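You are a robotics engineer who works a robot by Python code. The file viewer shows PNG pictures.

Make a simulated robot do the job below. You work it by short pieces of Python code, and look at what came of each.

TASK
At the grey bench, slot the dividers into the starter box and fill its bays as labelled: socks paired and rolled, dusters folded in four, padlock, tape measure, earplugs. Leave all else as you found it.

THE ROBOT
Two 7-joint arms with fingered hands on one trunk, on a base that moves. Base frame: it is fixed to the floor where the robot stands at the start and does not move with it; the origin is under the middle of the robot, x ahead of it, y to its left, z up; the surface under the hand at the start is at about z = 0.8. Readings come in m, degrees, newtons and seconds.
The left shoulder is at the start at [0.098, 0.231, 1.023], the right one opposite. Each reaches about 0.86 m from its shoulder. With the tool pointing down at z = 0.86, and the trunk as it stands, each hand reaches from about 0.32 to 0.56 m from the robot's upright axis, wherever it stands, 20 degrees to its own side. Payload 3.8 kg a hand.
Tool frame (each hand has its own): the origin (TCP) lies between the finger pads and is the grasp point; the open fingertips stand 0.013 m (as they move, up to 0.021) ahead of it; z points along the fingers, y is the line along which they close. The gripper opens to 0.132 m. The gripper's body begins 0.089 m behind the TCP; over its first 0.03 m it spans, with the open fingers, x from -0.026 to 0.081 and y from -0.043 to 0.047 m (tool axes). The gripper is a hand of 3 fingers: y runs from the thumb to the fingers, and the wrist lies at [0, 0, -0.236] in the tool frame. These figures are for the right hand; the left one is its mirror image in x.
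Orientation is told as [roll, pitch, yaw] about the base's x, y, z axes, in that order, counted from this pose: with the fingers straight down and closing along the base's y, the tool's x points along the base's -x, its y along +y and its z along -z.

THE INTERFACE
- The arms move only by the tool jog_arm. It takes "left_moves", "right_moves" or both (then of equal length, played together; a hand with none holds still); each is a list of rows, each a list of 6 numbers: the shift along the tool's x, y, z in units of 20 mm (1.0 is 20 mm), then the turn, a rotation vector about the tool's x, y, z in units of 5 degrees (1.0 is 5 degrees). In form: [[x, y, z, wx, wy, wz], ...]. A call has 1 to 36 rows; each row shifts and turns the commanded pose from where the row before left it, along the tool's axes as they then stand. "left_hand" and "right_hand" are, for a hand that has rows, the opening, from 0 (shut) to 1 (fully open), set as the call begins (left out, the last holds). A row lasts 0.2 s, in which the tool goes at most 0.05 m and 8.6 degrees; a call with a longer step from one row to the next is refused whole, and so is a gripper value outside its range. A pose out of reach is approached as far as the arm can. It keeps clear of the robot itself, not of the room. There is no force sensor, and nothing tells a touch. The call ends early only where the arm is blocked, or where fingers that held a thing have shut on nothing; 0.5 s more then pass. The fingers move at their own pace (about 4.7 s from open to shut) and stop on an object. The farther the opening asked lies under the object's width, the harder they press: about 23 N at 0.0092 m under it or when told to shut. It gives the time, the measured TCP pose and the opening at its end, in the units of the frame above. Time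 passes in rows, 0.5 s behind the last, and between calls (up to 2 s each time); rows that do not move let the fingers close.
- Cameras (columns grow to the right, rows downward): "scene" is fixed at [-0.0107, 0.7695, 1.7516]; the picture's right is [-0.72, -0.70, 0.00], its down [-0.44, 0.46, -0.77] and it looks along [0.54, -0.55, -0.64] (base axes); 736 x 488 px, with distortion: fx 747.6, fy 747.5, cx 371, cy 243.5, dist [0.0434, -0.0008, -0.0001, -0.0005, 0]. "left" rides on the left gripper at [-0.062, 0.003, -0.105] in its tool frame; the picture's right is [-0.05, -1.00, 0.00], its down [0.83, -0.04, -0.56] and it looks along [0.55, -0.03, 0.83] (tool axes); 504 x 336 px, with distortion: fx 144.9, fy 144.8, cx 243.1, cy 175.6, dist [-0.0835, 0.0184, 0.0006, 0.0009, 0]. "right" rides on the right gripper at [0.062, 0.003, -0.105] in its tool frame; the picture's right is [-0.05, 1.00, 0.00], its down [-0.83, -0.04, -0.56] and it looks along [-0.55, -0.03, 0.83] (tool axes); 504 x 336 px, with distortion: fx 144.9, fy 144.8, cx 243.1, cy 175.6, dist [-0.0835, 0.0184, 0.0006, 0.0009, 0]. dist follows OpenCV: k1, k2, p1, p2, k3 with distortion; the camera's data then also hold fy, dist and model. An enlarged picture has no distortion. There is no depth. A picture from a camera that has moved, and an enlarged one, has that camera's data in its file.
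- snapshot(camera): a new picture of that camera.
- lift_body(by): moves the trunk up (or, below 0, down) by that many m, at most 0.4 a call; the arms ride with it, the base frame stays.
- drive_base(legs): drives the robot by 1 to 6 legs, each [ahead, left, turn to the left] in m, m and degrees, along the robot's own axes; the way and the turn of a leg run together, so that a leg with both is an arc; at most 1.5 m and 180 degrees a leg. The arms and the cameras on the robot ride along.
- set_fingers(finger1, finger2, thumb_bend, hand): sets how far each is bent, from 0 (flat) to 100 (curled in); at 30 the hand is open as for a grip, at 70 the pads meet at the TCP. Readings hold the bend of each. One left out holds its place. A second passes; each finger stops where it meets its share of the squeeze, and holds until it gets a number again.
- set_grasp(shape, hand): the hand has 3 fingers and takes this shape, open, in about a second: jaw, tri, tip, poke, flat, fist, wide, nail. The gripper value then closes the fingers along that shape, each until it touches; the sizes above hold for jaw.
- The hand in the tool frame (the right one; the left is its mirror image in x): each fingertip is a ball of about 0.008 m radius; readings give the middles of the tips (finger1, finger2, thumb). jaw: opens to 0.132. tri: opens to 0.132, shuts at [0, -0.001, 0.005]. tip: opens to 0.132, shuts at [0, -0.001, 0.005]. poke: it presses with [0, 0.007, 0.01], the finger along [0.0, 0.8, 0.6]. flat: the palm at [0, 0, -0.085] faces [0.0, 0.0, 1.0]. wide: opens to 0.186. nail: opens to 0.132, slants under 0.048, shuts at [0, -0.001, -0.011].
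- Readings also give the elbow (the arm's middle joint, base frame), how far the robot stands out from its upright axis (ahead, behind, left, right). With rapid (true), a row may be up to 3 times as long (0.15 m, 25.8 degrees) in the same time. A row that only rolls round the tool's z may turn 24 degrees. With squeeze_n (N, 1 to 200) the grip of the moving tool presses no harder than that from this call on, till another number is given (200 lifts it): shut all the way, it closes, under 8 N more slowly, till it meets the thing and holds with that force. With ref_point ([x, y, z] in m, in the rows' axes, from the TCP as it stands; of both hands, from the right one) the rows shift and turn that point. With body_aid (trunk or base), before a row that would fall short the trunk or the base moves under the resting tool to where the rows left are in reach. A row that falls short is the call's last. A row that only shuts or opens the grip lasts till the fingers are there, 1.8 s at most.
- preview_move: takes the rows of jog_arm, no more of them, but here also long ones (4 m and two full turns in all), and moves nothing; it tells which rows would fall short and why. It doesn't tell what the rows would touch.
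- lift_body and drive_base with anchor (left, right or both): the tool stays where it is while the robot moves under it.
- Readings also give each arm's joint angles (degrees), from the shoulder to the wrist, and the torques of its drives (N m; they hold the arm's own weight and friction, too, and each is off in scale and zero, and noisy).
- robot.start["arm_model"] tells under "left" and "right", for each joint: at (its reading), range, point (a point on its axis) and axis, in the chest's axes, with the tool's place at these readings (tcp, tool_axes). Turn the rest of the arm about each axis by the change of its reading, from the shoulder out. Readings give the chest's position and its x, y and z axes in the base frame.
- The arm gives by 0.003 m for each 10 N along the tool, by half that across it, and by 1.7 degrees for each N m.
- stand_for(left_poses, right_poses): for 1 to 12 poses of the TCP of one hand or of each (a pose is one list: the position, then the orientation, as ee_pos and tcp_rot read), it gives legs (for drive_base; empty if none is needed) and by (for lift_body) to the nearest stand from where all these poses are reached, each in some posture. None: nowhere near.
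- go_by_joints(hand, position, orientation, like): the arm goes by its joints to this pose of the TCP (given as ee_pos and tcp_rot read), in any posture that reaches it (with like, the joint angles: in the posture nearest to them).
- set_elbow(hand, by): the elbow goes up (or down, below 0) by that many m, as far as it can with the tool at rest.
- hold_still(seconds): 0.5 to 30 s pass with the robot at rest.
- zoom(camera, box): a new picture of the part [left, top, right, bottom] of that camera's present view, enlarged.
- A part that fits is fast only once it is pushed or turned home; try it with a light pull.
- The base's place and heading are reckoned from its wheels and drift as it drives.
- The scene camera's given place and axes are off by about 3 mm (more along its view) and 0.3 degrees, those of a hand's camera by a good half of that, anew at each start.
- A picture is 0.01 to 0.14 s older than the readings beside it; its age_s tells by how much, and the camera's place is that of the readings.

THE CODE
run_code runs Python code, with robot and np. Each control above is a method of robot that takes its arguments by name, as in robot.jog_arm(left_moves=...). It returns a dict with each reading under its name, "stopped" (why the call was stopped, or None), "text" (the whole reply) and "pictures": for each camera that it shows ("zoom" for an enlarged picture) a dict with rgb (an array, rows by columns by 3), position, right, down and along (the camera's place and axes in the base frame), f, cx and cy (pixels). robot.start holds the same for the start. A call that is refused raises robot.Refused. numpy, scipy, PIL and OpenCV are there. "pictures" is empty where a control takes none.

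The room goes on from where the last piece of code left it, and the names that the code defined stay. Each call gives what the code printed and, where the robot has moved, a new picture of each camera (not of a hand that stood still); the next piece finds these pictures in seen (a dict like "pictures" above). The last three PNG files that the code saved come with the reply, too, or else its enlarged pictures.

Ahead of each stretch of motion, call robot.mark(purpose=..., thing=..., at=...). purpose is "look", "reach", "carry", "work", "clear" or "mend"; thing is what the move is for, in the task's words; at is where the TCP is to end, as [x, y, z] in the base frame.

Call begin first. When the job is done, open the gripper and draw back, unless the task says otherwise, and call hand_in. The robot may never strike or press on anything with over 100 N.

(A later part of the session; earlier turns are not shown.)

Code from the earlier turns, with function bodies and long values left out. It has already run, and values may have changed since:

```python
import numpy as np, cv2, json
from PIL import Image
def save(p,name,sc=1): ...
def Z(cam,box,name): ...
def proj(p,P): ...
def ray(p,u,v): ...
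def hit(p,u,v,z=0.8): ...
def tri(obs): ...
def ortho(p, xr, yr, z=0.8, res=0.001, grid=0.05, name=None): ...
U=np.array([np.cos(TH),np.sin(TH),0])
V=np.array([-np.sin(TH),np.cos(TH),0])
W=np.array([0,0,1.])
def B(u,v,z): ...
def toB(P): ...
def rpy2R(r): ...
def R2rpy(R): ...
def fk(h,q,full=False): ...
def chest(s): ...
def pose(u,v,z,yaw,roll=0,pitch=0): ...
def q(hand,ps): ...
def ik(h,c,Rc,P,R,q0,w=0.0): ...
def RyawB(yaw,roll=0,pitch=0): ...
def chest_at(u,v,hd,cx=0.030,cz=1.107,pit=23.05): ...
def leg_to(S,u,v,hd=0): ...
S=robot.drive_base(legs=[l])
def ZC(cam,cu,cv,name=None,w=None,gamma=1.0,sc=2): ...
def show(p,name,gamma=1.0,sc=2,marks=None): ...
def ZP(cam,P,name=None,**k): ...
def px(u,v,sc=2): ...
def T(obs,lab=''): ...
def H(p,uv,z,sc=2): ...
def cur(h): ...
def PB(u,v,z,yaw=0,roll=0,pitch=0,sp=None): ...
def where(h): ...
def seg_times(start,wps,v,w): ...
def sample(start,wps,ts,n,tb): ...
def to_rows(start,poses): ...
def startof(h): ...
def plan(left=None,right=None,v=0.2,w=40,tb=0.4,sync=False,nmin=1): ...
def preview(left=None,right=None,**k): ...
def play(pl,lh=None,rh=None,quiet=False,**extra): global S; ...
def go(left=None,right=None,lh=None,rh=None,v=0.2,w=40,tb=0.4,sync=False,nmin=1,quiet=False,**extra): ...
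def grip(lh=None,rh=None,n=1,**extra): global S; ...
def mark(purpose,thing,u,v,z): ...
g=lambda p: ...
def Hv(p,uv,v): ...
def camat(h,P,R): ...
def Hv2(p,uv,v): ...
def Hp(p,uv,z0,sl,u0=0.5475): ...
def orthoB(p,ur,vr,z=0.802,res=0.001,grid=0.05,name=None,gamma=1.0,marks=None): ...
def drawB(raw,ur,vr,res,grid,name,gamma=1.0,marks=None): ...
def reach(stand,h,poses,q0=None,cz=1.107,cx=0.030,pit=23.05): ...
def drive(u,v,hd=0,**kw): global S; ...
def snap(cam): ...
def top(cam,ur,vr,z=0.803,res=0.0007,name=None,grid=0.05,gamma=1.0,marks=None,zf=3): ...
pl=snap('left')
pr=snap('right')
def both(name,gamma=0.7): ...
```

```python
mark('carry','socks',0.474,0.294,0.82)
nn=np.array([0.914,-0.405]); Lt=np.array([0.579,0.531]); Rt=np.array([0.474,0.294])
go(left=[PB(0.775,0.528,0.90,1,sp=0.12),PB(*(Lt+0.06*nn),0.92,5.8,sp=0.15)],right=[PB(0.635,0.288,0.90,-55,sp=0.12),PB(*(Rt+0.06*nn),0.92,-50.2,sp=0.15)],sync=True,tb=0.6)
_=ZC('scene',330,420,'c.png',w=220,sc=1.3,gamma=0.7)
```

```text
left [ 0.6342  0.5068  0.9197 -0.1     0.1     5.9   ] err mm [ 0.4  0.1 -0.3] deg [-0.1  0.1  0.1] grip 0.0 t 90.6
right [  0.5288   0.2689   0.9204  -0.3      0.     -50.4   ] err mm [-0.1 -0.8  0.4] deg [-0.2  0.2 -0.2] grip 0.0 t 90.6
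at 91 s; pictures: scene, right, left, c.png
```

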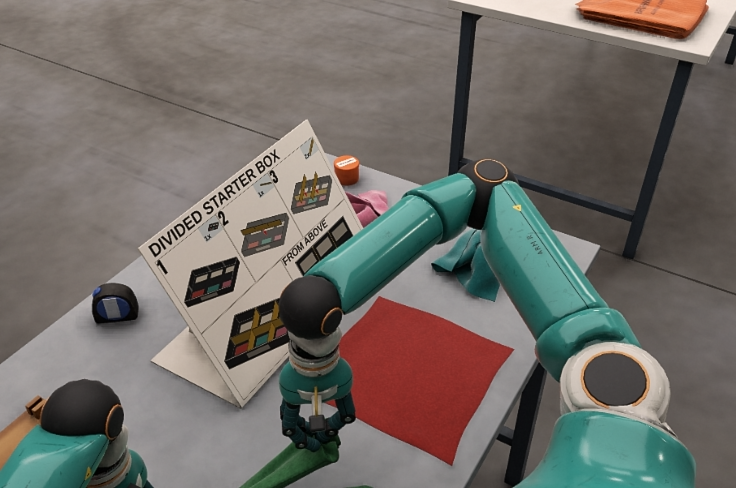

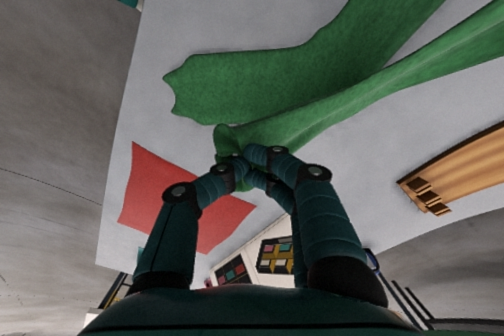

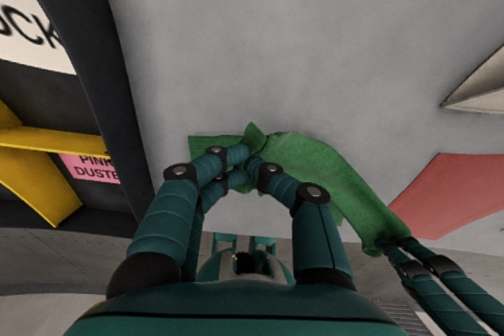

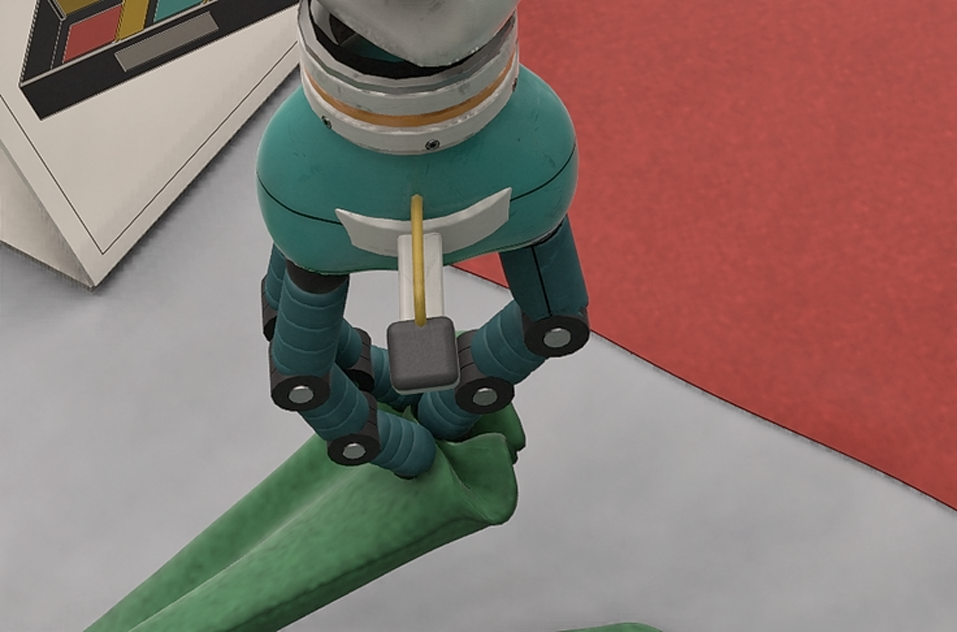

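```python
def LR(a,z,sp=0.08): return PB(*(Lt+a*nn),z,5.8,sp=sp),PB(*(Rt+a*nn),z,-50.2,sp=sp)
w_=[LR(0.062,0.89),LR(0.03,0.862),LR(0.004,0.835)]
go(left=[x[0] for x in w_],right=[x[1] for x in w_],sync=True)
_=top('left',(0.36,0.75),(0.15,0.68),z=0.81,name='a.png')
_=top('right',(0.36,0.75),(0.15,0.68),z=0.81,name='b.png')
```

```text
left [ 0.5828  0.5295  0.8347 -0.1     0.2     5.9   ] err mm [ 0.1  0.2 -0.3] deg [-0.1  0.2  0.1] grip 0.0 t 93.0
right [  0.4783   0.2923   0.8356   0.1      0.1    -50.1   ] err mm [ 0.6 -0.1  0.6] deg [ 0.1 -0.   0.1] grip 0.0 t 93.0
at 94 s; pictures: scene, right, left, a.png, b.png
```

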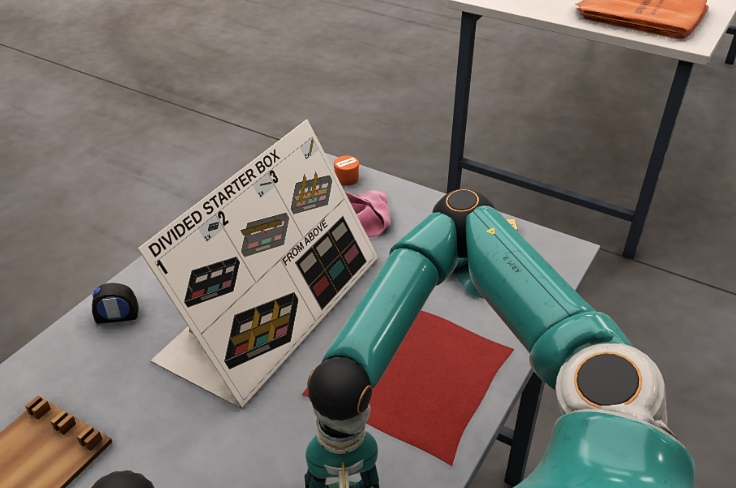

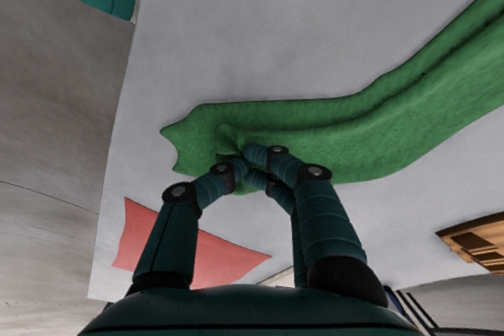

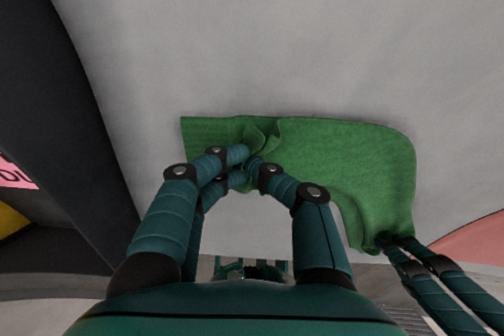

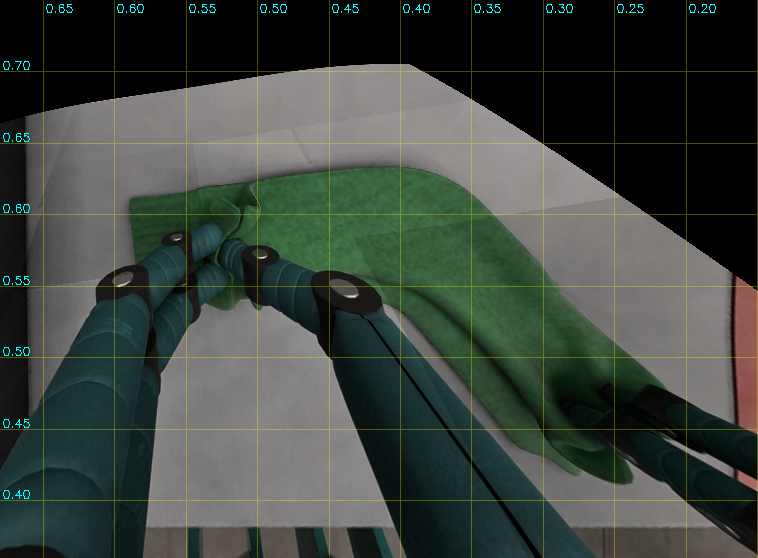

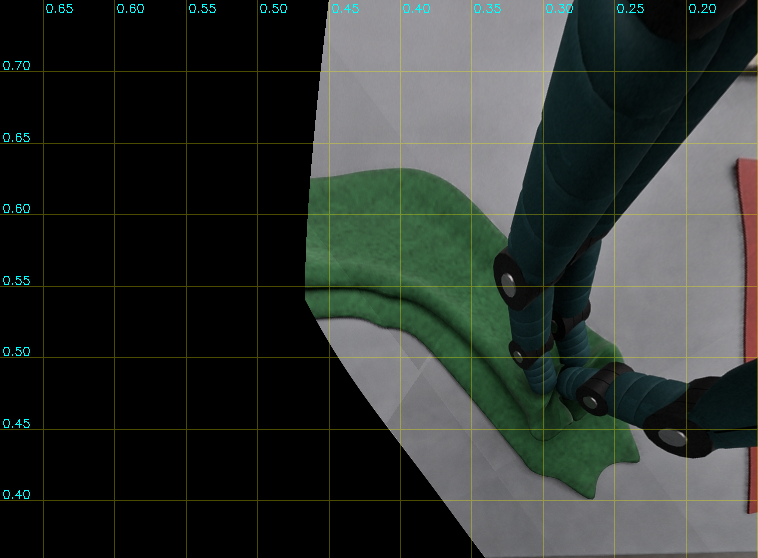

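```python
go(left=[PB(0.579,0.533,0.822,5.8,sp=0.04)],right=[PB(0.473,0.293,0.822,-50.2,sp=0.04)],sync=True)
mark('clear','socks',0.45,0.275,0.88)
go(left=[PB(0.5765,0.558,0.821,5.8,sp=0.018)],right=[PB(0.454,0.277,0.821,-50.2,sp=0.018)],sync=True,lh=0.38,rh=0.38)
go(left=[PB(0.5765,0.558,0.89,5.8,sp=0.1)],right=[PB(0.454,0.277,0.89,-50.2,sp=0.1)],sync=True)
_=top('left',(0.36,0.75),(0.15,0.68),z=0.808,name='a.png')
_=top('right',(0.36,0.75),(0.15,0.68),z=0.808,name='b.png')
both('c.png')
```

```text
left [ 0.5796  0.5332  0.822  -0.1     0.2     5.9   ] err mm [0.6 0.2 0. ] deg [-0.1  0.2  0.1] grip 0.0 t 95.0
right [  0.4731   0.2929   0.822    0.1      0.2    -50.1   ] err mm [ 0.1 -0.1  0. ] deg [0.2 0.1 0.1] grip 0.0 t 95.0
left [ 0.5773  0.5583  0.8212 -0.1     0.1     5.9   ] err mm [0.8 0.3 0.2] deg [-0.1  0.1  0.1] grip 0.0502 t 97.8
right [  0.4546   0.2771   0.8213   0.1      0.2    -50.1   ] err mm [0.6 0.1 0.3] deg [0.2 0.1 0.1] grip 0.0502 t 97.8
left [ 0.5769  0.5585  0.8899 -0.2     0.2     5.9   ] err mm [ 0.4  0.5 -0.1] deg [-0.2  0.2  0.1] grip 0.0502 t 99.5
right [  0.4541   0.277    0.8904   0.       0.1    -50.1   ] err mm [0.1 0.  0.4] deg [0.1 0.1 0.1] grip 0.0502 t 99.5
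at 99 s; pictures: scene, right, left, a.png, b.png, c.png
```

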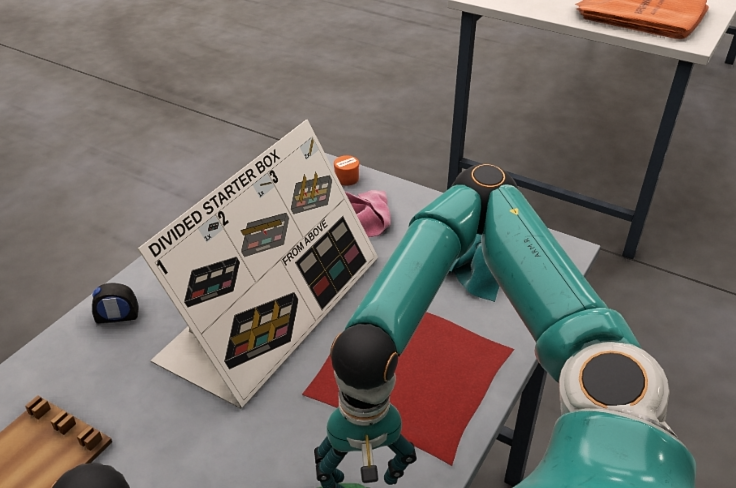

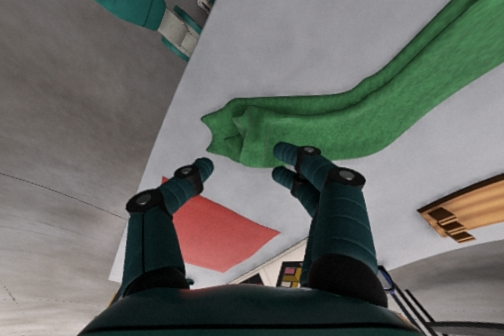

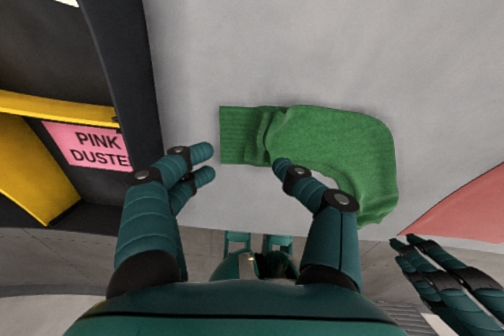

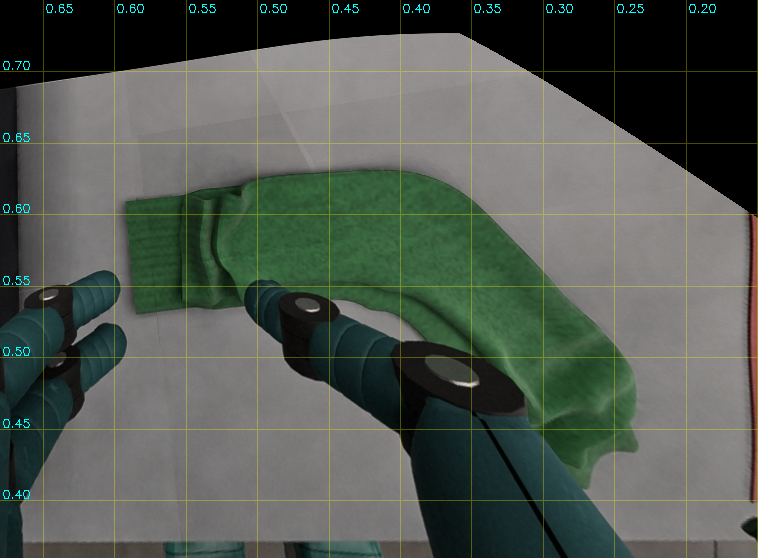

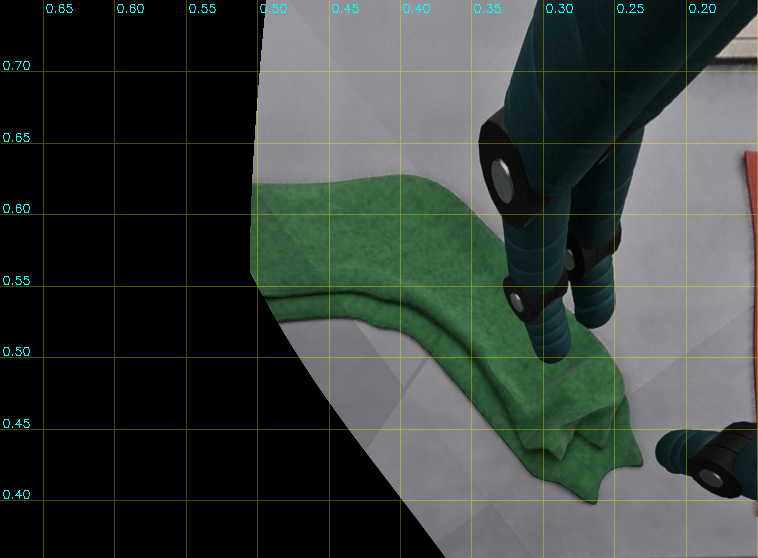

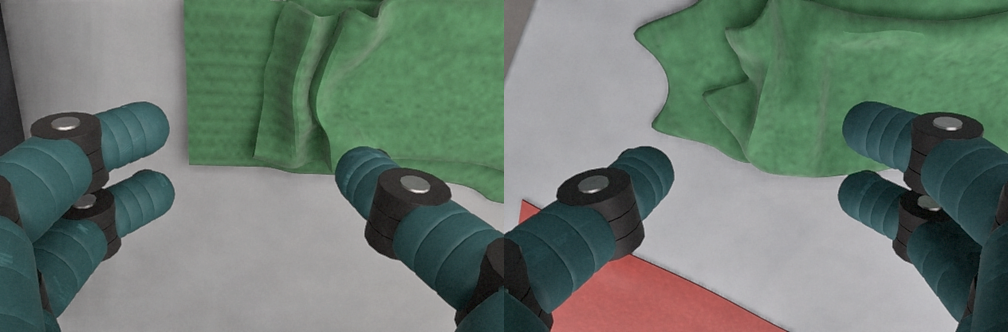

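```python
print(S['robot x, y, heading'],S['chest position'],S['right_joint angles'])
seq=[PB(0.445,0.275,0.815,-50),PB(0.515,0.332,0.825,-50,roll=-35),PB(0.49,0.31,0.815,-50,roll=15),PB(0.56,0.37,0.83,-40,roll=-40),PB(0.54,0.35,0.82,-40,roll=25),PB(0.585,0.44,0.83,-10,roll=-40),PB(0.585,0.41,0.82,-5,roll=30),PB(0.578,0.52,0.84,5,roll=-40),PB(0.58,0.48,0.82,5,roll=35),PB(0.572,0.58,0.84,5,roll=-40)]
for o in reach((0.129,0.417,0.4),'right',seq): print(o)
pz=ZC('right',240,130,'a.png',w=110,gamma=0.7)
```

```text
[0.0342, 0.4349, 13.1] [0.0628, 0.4424, 1.1068] [106.3, 69.2, -74.9, 140.6, 94.5, -83.6, 55.8]
(0, 0, [97, 65, -82, 141, 79, -80, 59])
(0, 0, [107, 35, -88, 89, 110, -103, 37])
(0, 0, [90, 65, -76, 141, 64, -76, 60])
(0, 0, [109, 20, -89, 66, 106, -113, 20])
(0, 0, [80, 62, -65, 134, 58, -71, 43])
(0, 0, [115, 3, -93, 52, 94, -113, -8])
(0, 0, [86, 55, -66, 112, 82, -59, -11])
(0, 0, [118, -15, -92, 31, 86, -113, -27])
(0, 0, [80, 41, -57, 103, 82, -65, -23])
(26, 4, [120, -21, -90, 24, 85, -111, -28])
at 99 s; pictures: a.png
```

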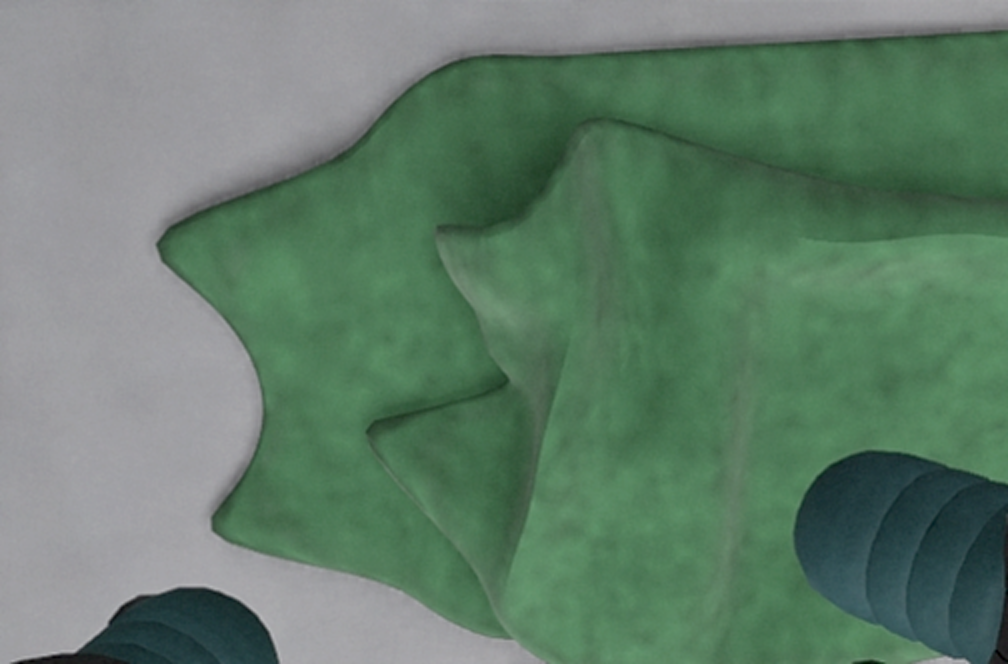

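```python
o_=np.array([0.414,0.245]); d_=np.array([0.77,0.64])
def SP(s,z,roll=0,sp=None,yaw=-50.2): return PB(*(o_+s*d_),z,yaw,roll=roll,sp=sp)
mark('reach','socks',*(o_+0.043*d_),0.815)
go(right=[SP(0.044,0.84,sp=0.08),SP(0.044,0.814,sp=0.04)],rh=0.25)
mark('work','socks',*(o_+0.13*d_),0.825)
go(right=[SP(0.056,0.814,sp=0.012)],rh=0,tb=0.2)
print(S['right_fingertips'])
_=ZC('right',243,160,'a.png',w=130,gamma=0.7)
go(right=[SP(0.062,0.835,-5,sp=0.06),SP(0.09,0.852,-17,sp=0.06)],w=25)
_=ZC('right',243,150,'b.png',w=150,gamma=0.7)
_=ZC('left',375,215,'c.png',w=110,gamma=0.7)
```

```text
right [  0.4484   0.274    0.817    0.5      0.2    -50.1   ] err mm [0.5 0.9 3. ] deg [ 0.5 -0.3  0.1] grip 0.0343 t 101.7
right [  0.4583   0.2825   0.8177   0.5      0.1    -50.1   ] err mm [1.2 1.6 3.7] deg [ 0.4 -0.3  0.1] grip 0.0 t 103.6
[[0.0117, 0.0065, 0.0049], [-0.0129, 0.0096, 0.0048], [-0.0001, -0.0114, 0.0053]]
right [  0.4832   0.3031   0.8526 -16.8      0.     -50.    ] err mm [-0.1  0.5  0.6] deg [ 0.1 -0.2  0.2] grip 0.0 t 105.8
at 106 s; pictures: scene, right, a.png, b.png, c.png
```

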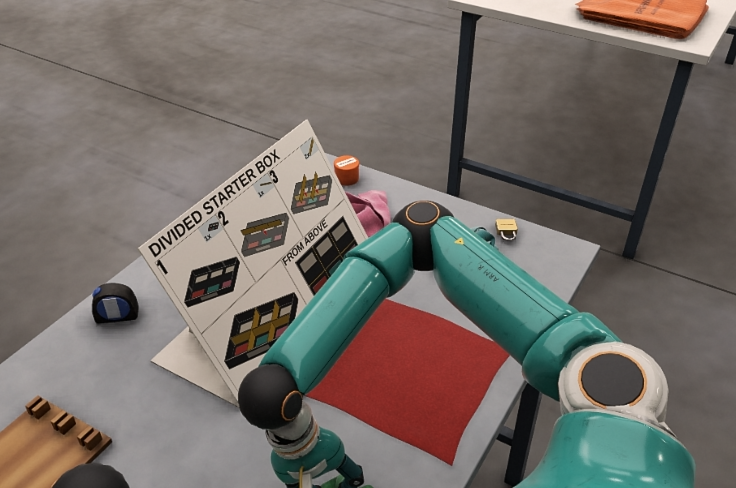

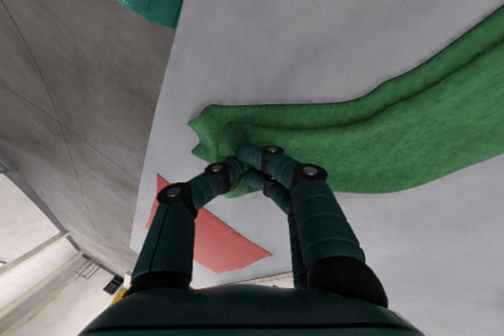

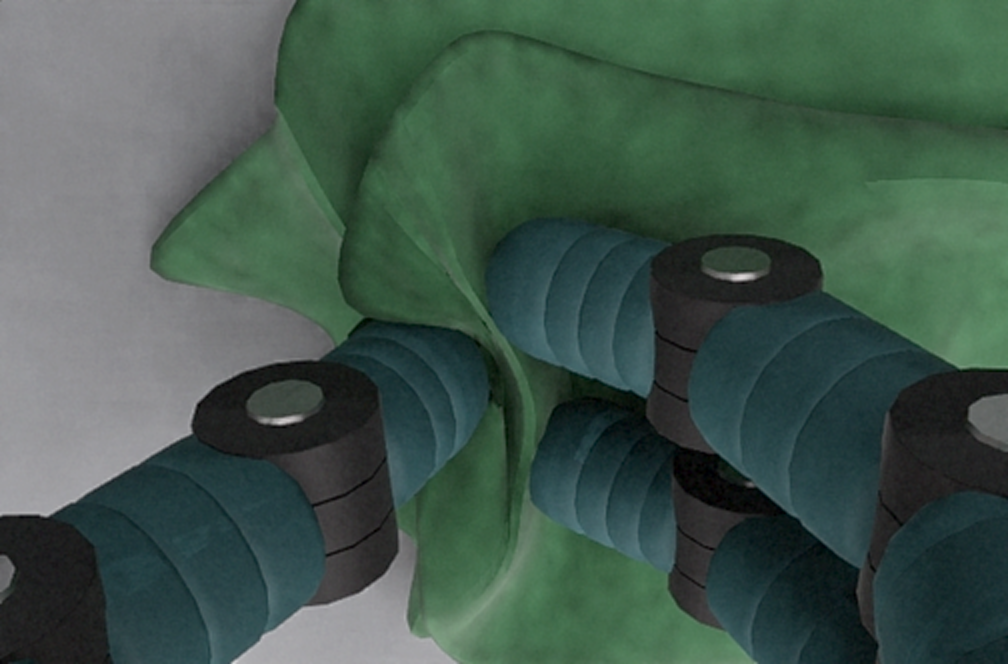

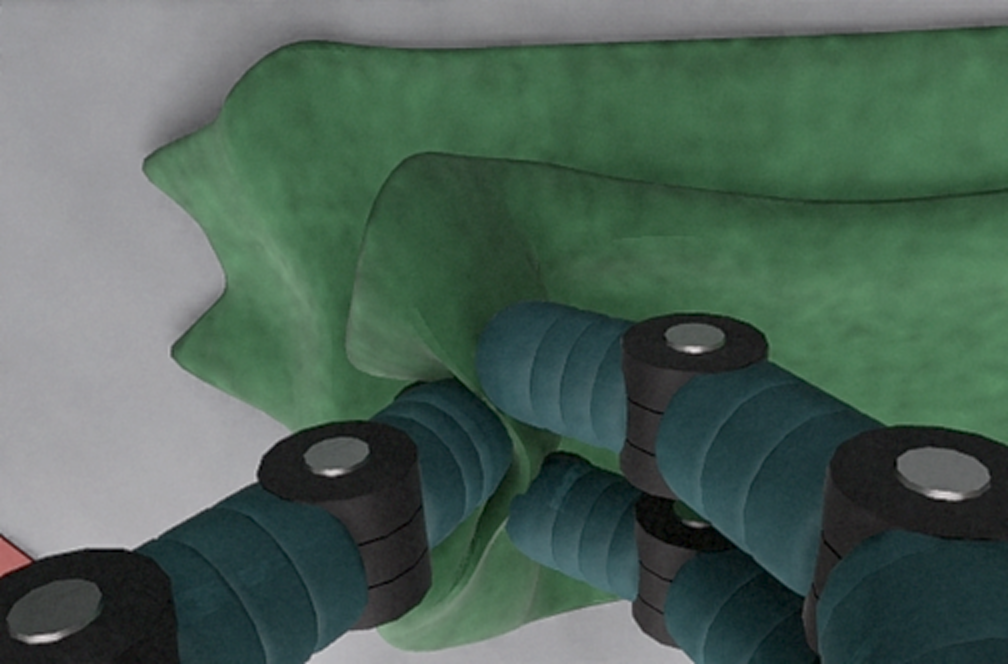

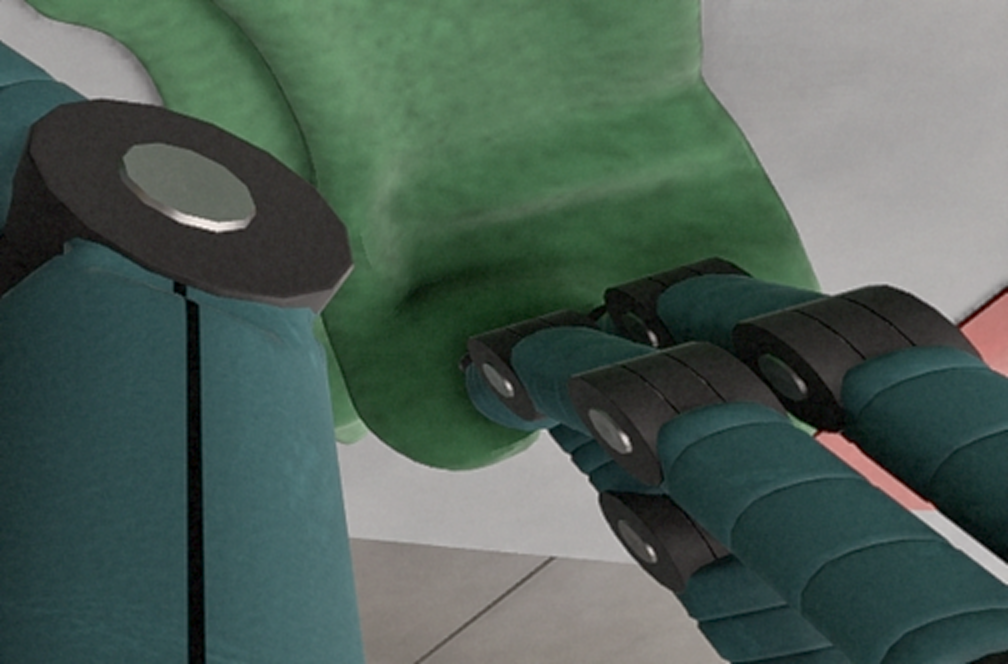

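```python
go(right=[SP(0.11,0.845,-28,sp=0.06),SP(0.122,0.828,-35,sp=0.05)],w=25)
_=ZC('right',243,150,'b.png',w=150,gamma=0.7)
go(right=[SP(0.125,0.830,-35,sp=0.01)],rh=0.16,nmin=5)
go(right=[SP(0.14,0.865,-25,sp=0.08),SP(0.09,0.885,-8,sp=0.1),SP(0.04,0.86,0,sp=0.1)],rh=0.33)
_=top('right',(0.36,0.66),(0.17,0.47),z=0.81,res=0.0004,name='a.png',grid=0.02)
_=ZC('left',372,200,'c.png',w=110,gamma=0.7)
```

```text
right [  0.5077   0.3233   0.8287 -35.1      0.     -50.2   ] err mm [-0.2  0.2  0.7] deg [-0.1  0.1 -0. ] grip 0.0 t 107.6
right [  0.51     0.3244   0.8303 -35.1      0.     -50.3   ] err mm [-0.3 -0.6  0.3] deg [-0.1  0.1 -0.1] grip 0.0219 t 109.5
right [  0.4448   0.2711   0.8602   0.1     -0.1    -50.1   ] err mm [-0.   0.5  0.2] deg [-0.  -0.1  0.1] grip 0.0435 t 111.8
at 112 s; pictures: scene, right, b.png, a.png, c.png
```

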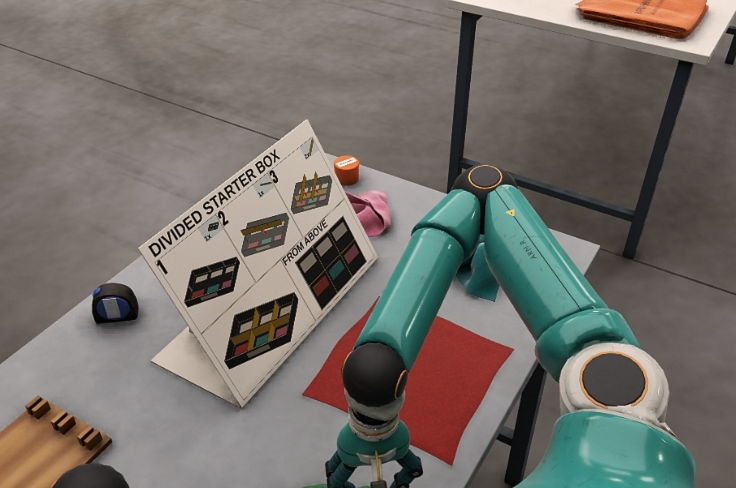

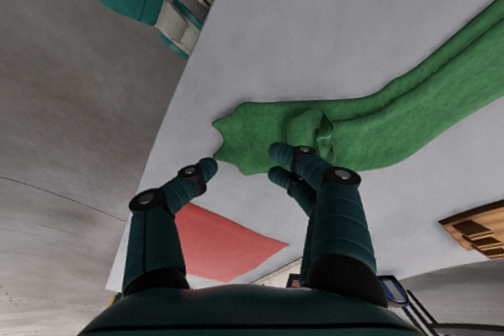

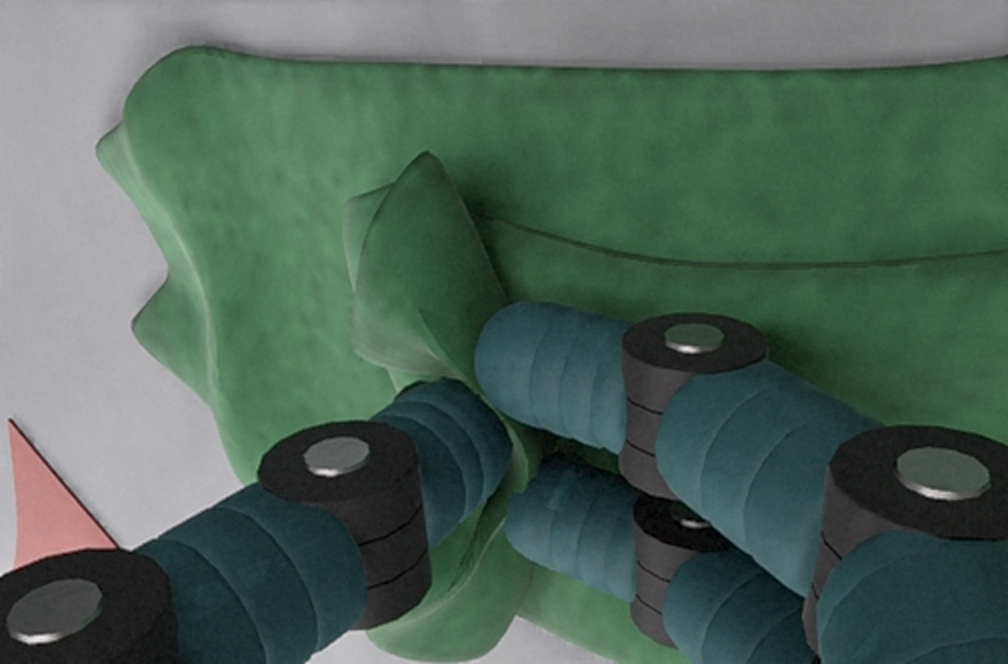

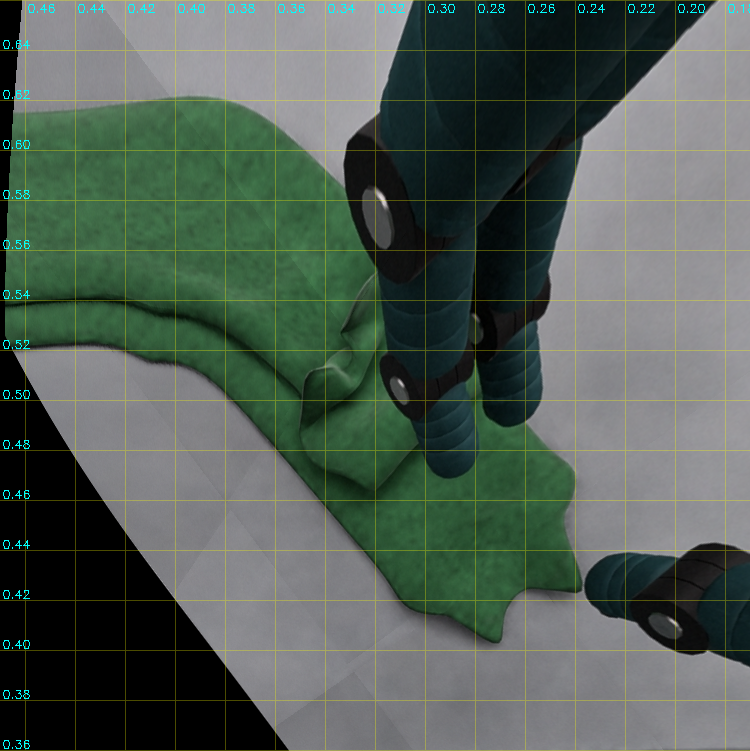

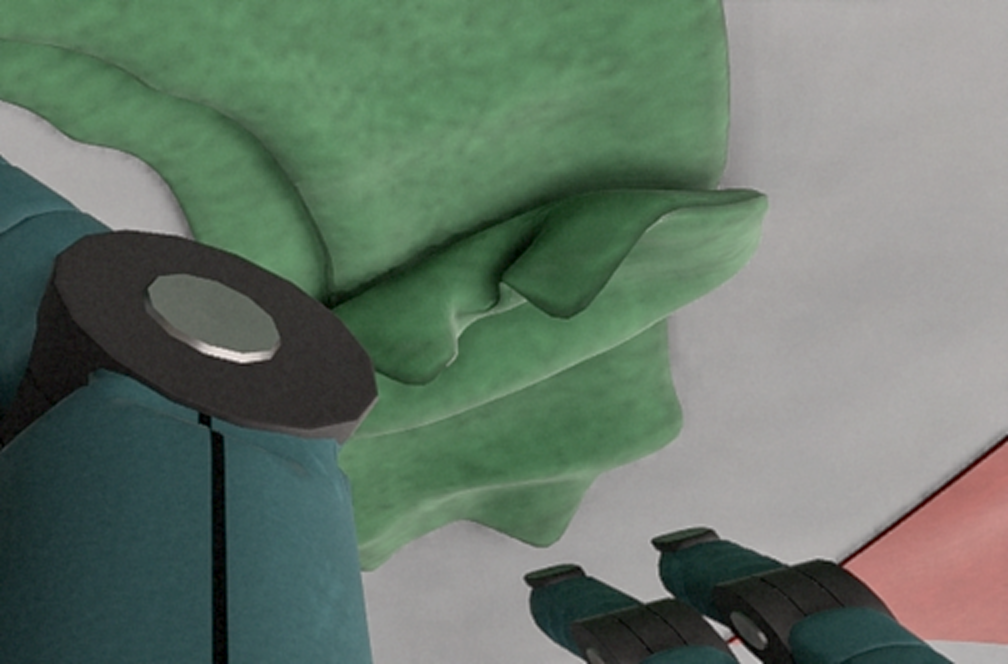

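```python
mark('reach','socks',*(o_+0.037*d_),0.812)
go(right=[SP(0.037,0.835,sp=0.08),SP(0.037,0.812,sp=0.04)],rh=0.19)
mark('work','socks',*(o_+0.125*d_),0.835)
grip(rh=0)
print(S['right_fingertips'])
_=ZC('right',243,160,'a.png',w=130,gamma=0.7)
go(right=[SP(0.046,0.835,-5,sp=0.06),SP(0.075,0.855,-15,sp=0.06)],w=25)
_=ZC('right',243,150,'b.png',w=150,gamma=0.7)
_=ZC('left',375,215,'c.png',w=110,gamma=0.7)
```

```text
right [  0.4432   0.2694   0.8153   0.3      0.     -50.1   ] err mm [0.7 0.7 3.3] deg [ 0.2 -0.2  0.1] grip 0.0257 t 113.6
right [  0.4435   0.2697   0.8146   0.3     -0.1    -50.1   ] grip 0.0 [73.0, 73.0, 70.0] None
[[0.0124, 0.0017, 0.0028], [-0.0121, 0.0009, 0.0033], [0.0003, 0.0011, 0.0021]]
right [  0.4716   0.2932   0.8552 -14.9      0.2    -50.2   ] err mm [-0.2  0.2  0.2] deg [ 0.2  0.1 -0. ] grip 0.0 t 117.8
at 118 s; pictures: scene, right, a.png, b.png, c.png
```

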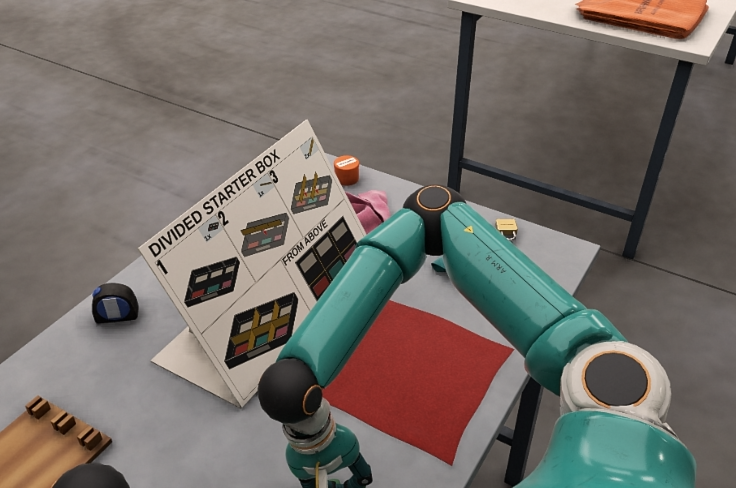

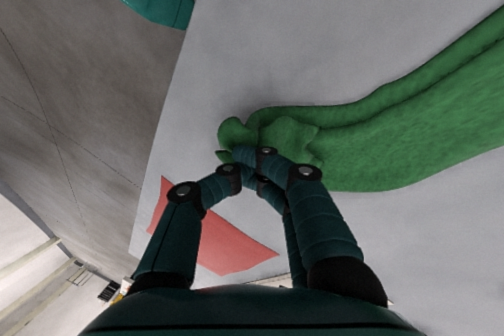

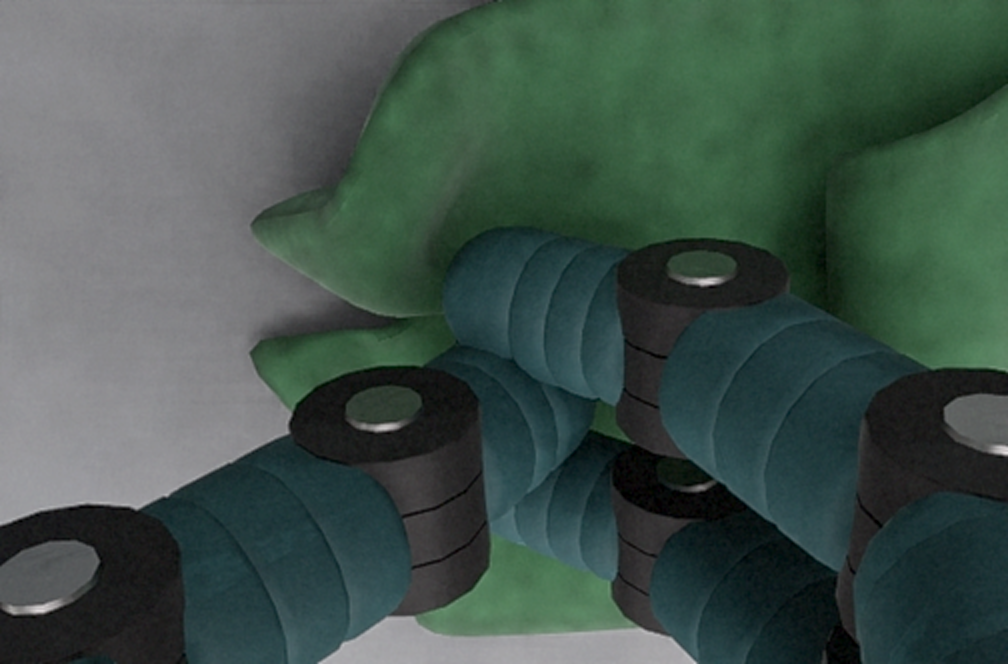

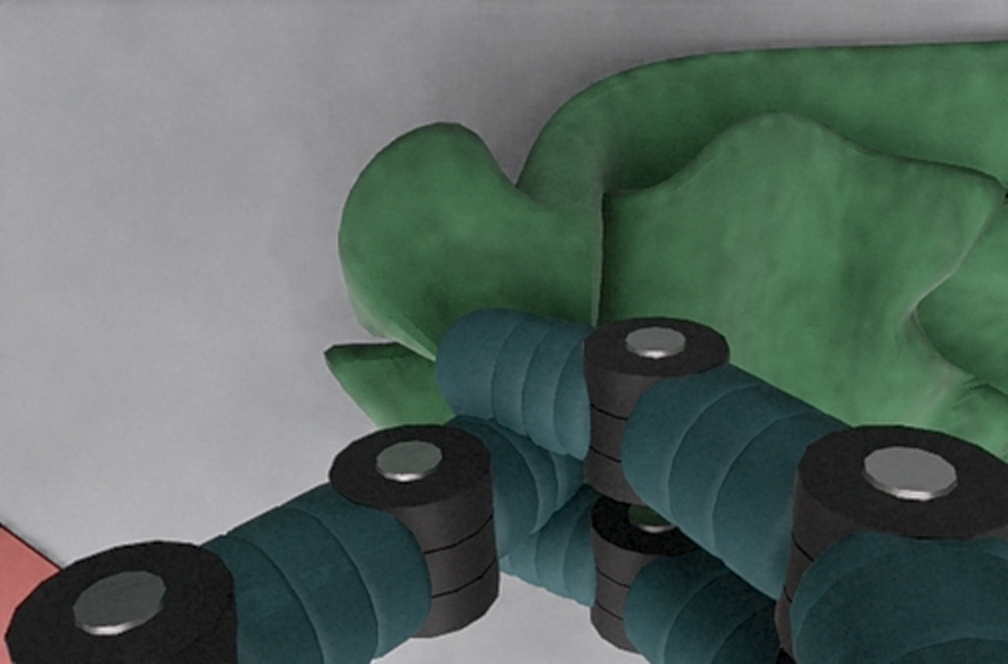

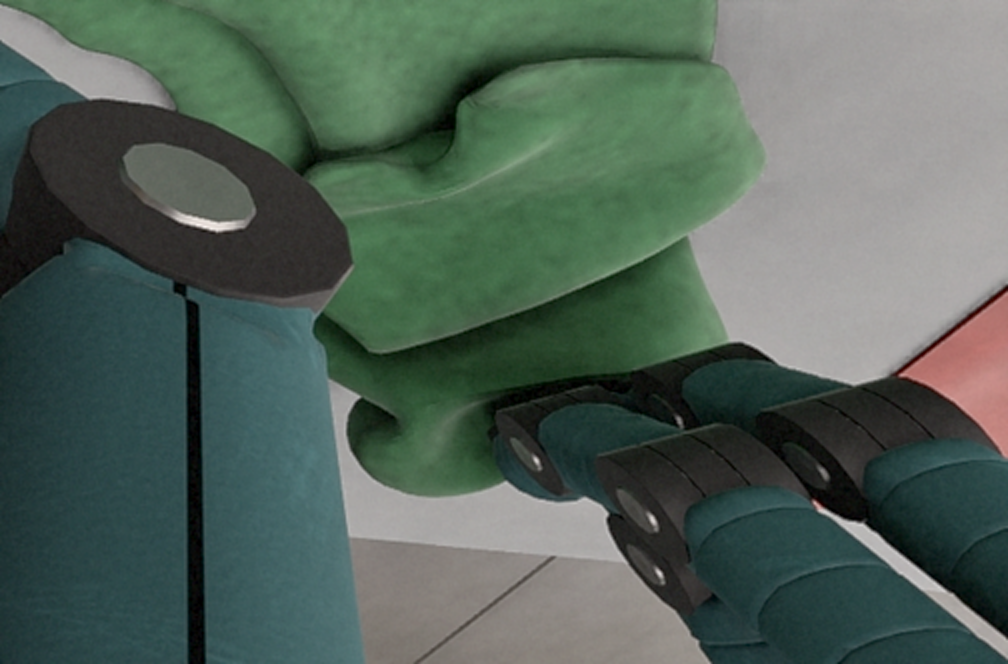

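```python
go(right=[SP(0.11,0.853,-27,sp=0.06),SP(0.135,0.836,-38,sp=0.05)],w=25)
_=ZC('right',243,150,'b.png',w=150,gamma=0.7)
go(right=[SP(0.138,0.838,-38,sp=0.01)],rh=0.16,nmin=5)
go(right=[SP(0.155,0.872,-28,sp=0.08),SP(0.12,0.89,-8,sp=0.1),SP(0.085,0.865,5,sp=0.1)],rh=0.3)
_=top('right',(0.38,0.66),(0.19,0.47),z=0.82,res=0.0004,name='a.png',grid=0.02)
_=ZC('left',372,195,'c.png',w=110,gamma=0.7)
```

```text
right [  0.5179   0.3313   0.8355 -38.3      0.1    -50.3   ] err mm [-0.  -0.1 -0.5] deg [-0.1  0.3 -0.1] grip 0.0 t 120.1
right [  0.52     0.3334   0.8381 -38.1      0.1    -50.3   ] err mm [-0.2  0.1  0.1] deg [ 0.   0.1 -0.1] grip 0.0208 t 122.0
right [  0.4793   0.2995   0.8647   5.2      0.     -50.3   ] err mm [-0.2  0.1 -0.3] deg [ 0.1 -0.2 -0.1] grip 0.0386 t 124.5
at 124 s; pictures: scene, right, b.png, a.png, c.png
```

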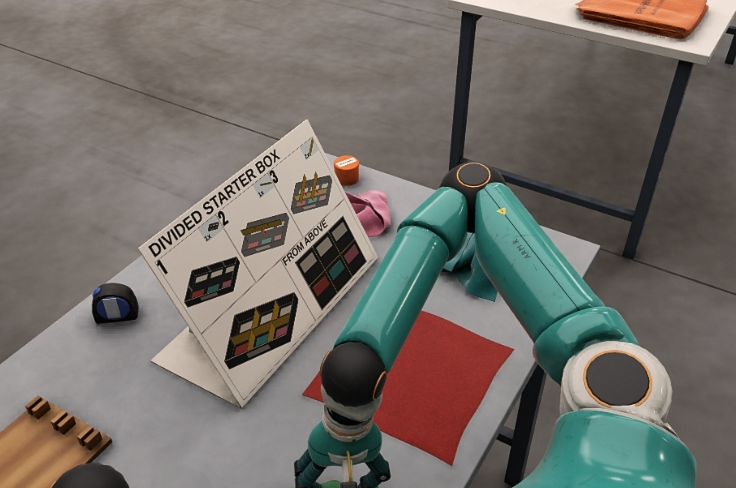

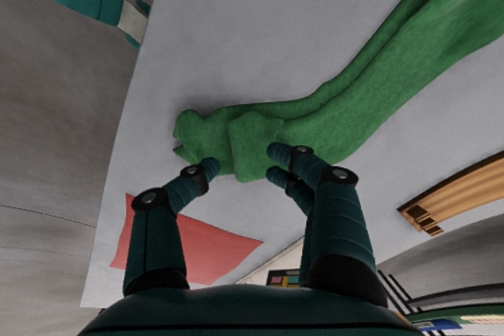

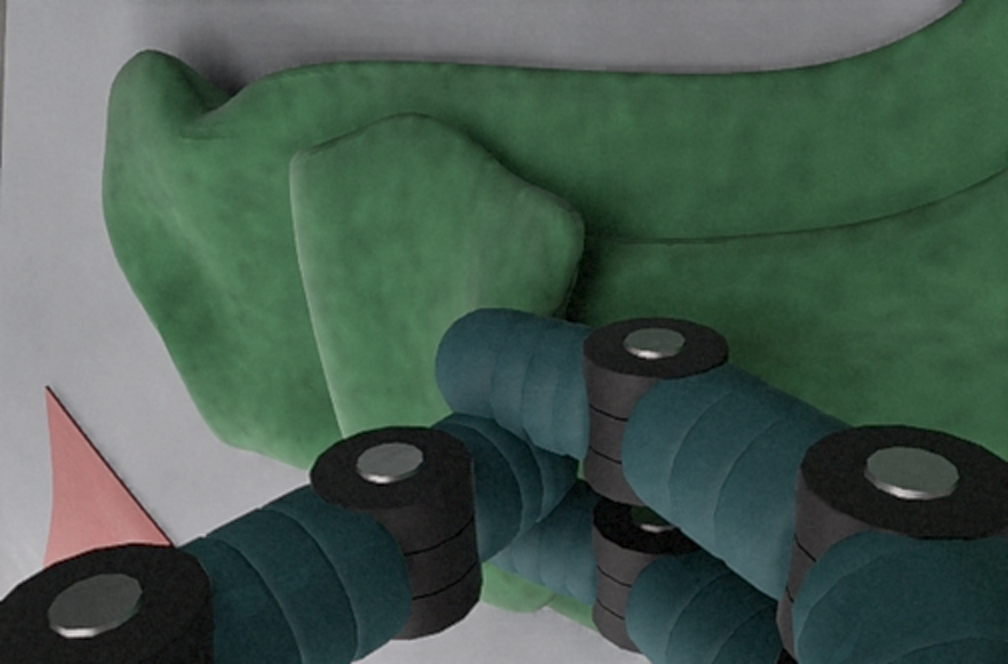

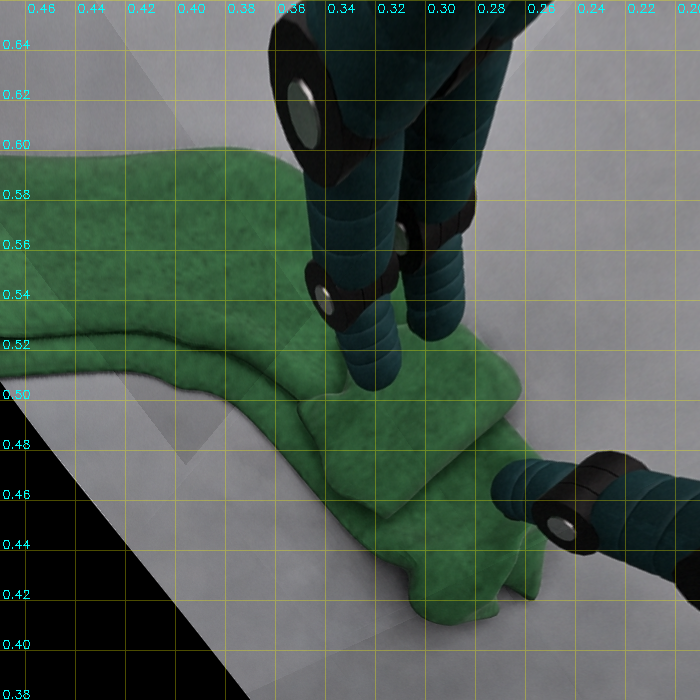

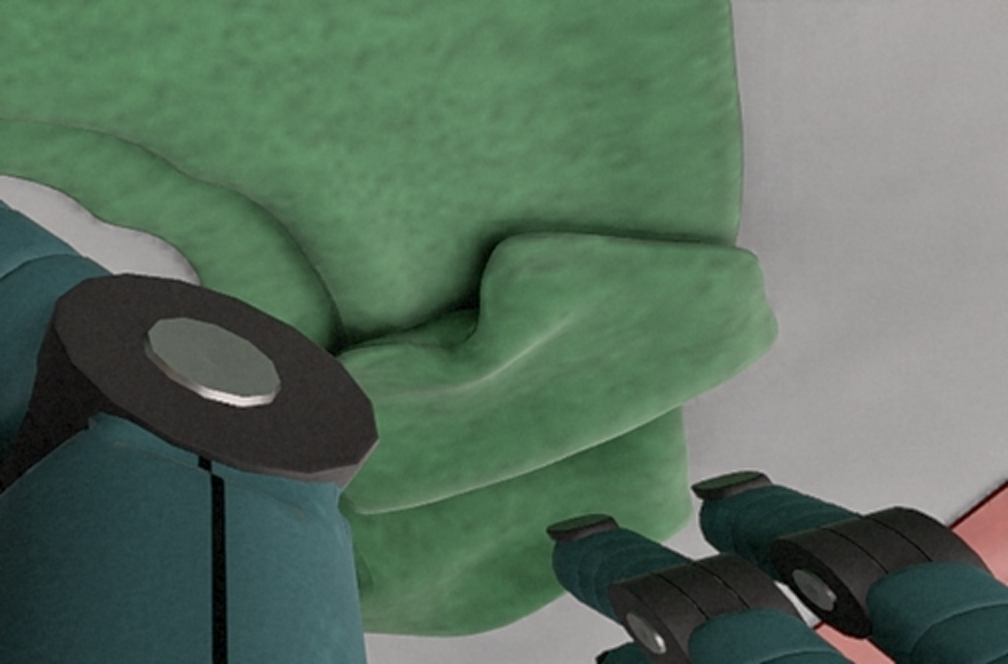

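```python
e_=np.array([-0.64,0.77])
def SP(s,z,roll=0,sp=None,yaw=-50.2,lat=0.005): return PB(*(o_+s*d_+lat*e_),z,yaw,roll=roll,sp=sp)
def gap(h):
    f=np.array(S[h+'_fingertips']); return np.round([f[0,1]-f[2,1],f[1,1]-f[2,1]],4)
mark('mend','socks',*(o_+0.04*d_),0.812)
go(right=[SP(0.04,0.845,sp=0.08),SP(0.04,0.812,sp=0.05)],rh=0.32)
_=ZC('right',243,160,'c.png',w=150,gamma=0.7)
grip(rh=0)
print(gap('right'))
_=ZC('right',243,160,'a.png',w=130,gamma=0.7)
```

```text
right [  0.4421   0.2754   0.8154   0.7     -0.1    -50.2   ] err mm [0.5 0.9 3.4] deg [ 0.4 -0.6  0. ] grip 0.0418 t 126.7
right [  0.4426   0.276    0.8156   0.5      0.     -50.2   ] grip 0.0 [69.0, 68.0, 70.0] None
[0.0156 0.0163]
at 129 s; pictures: scene, right, c.png, a.png
```

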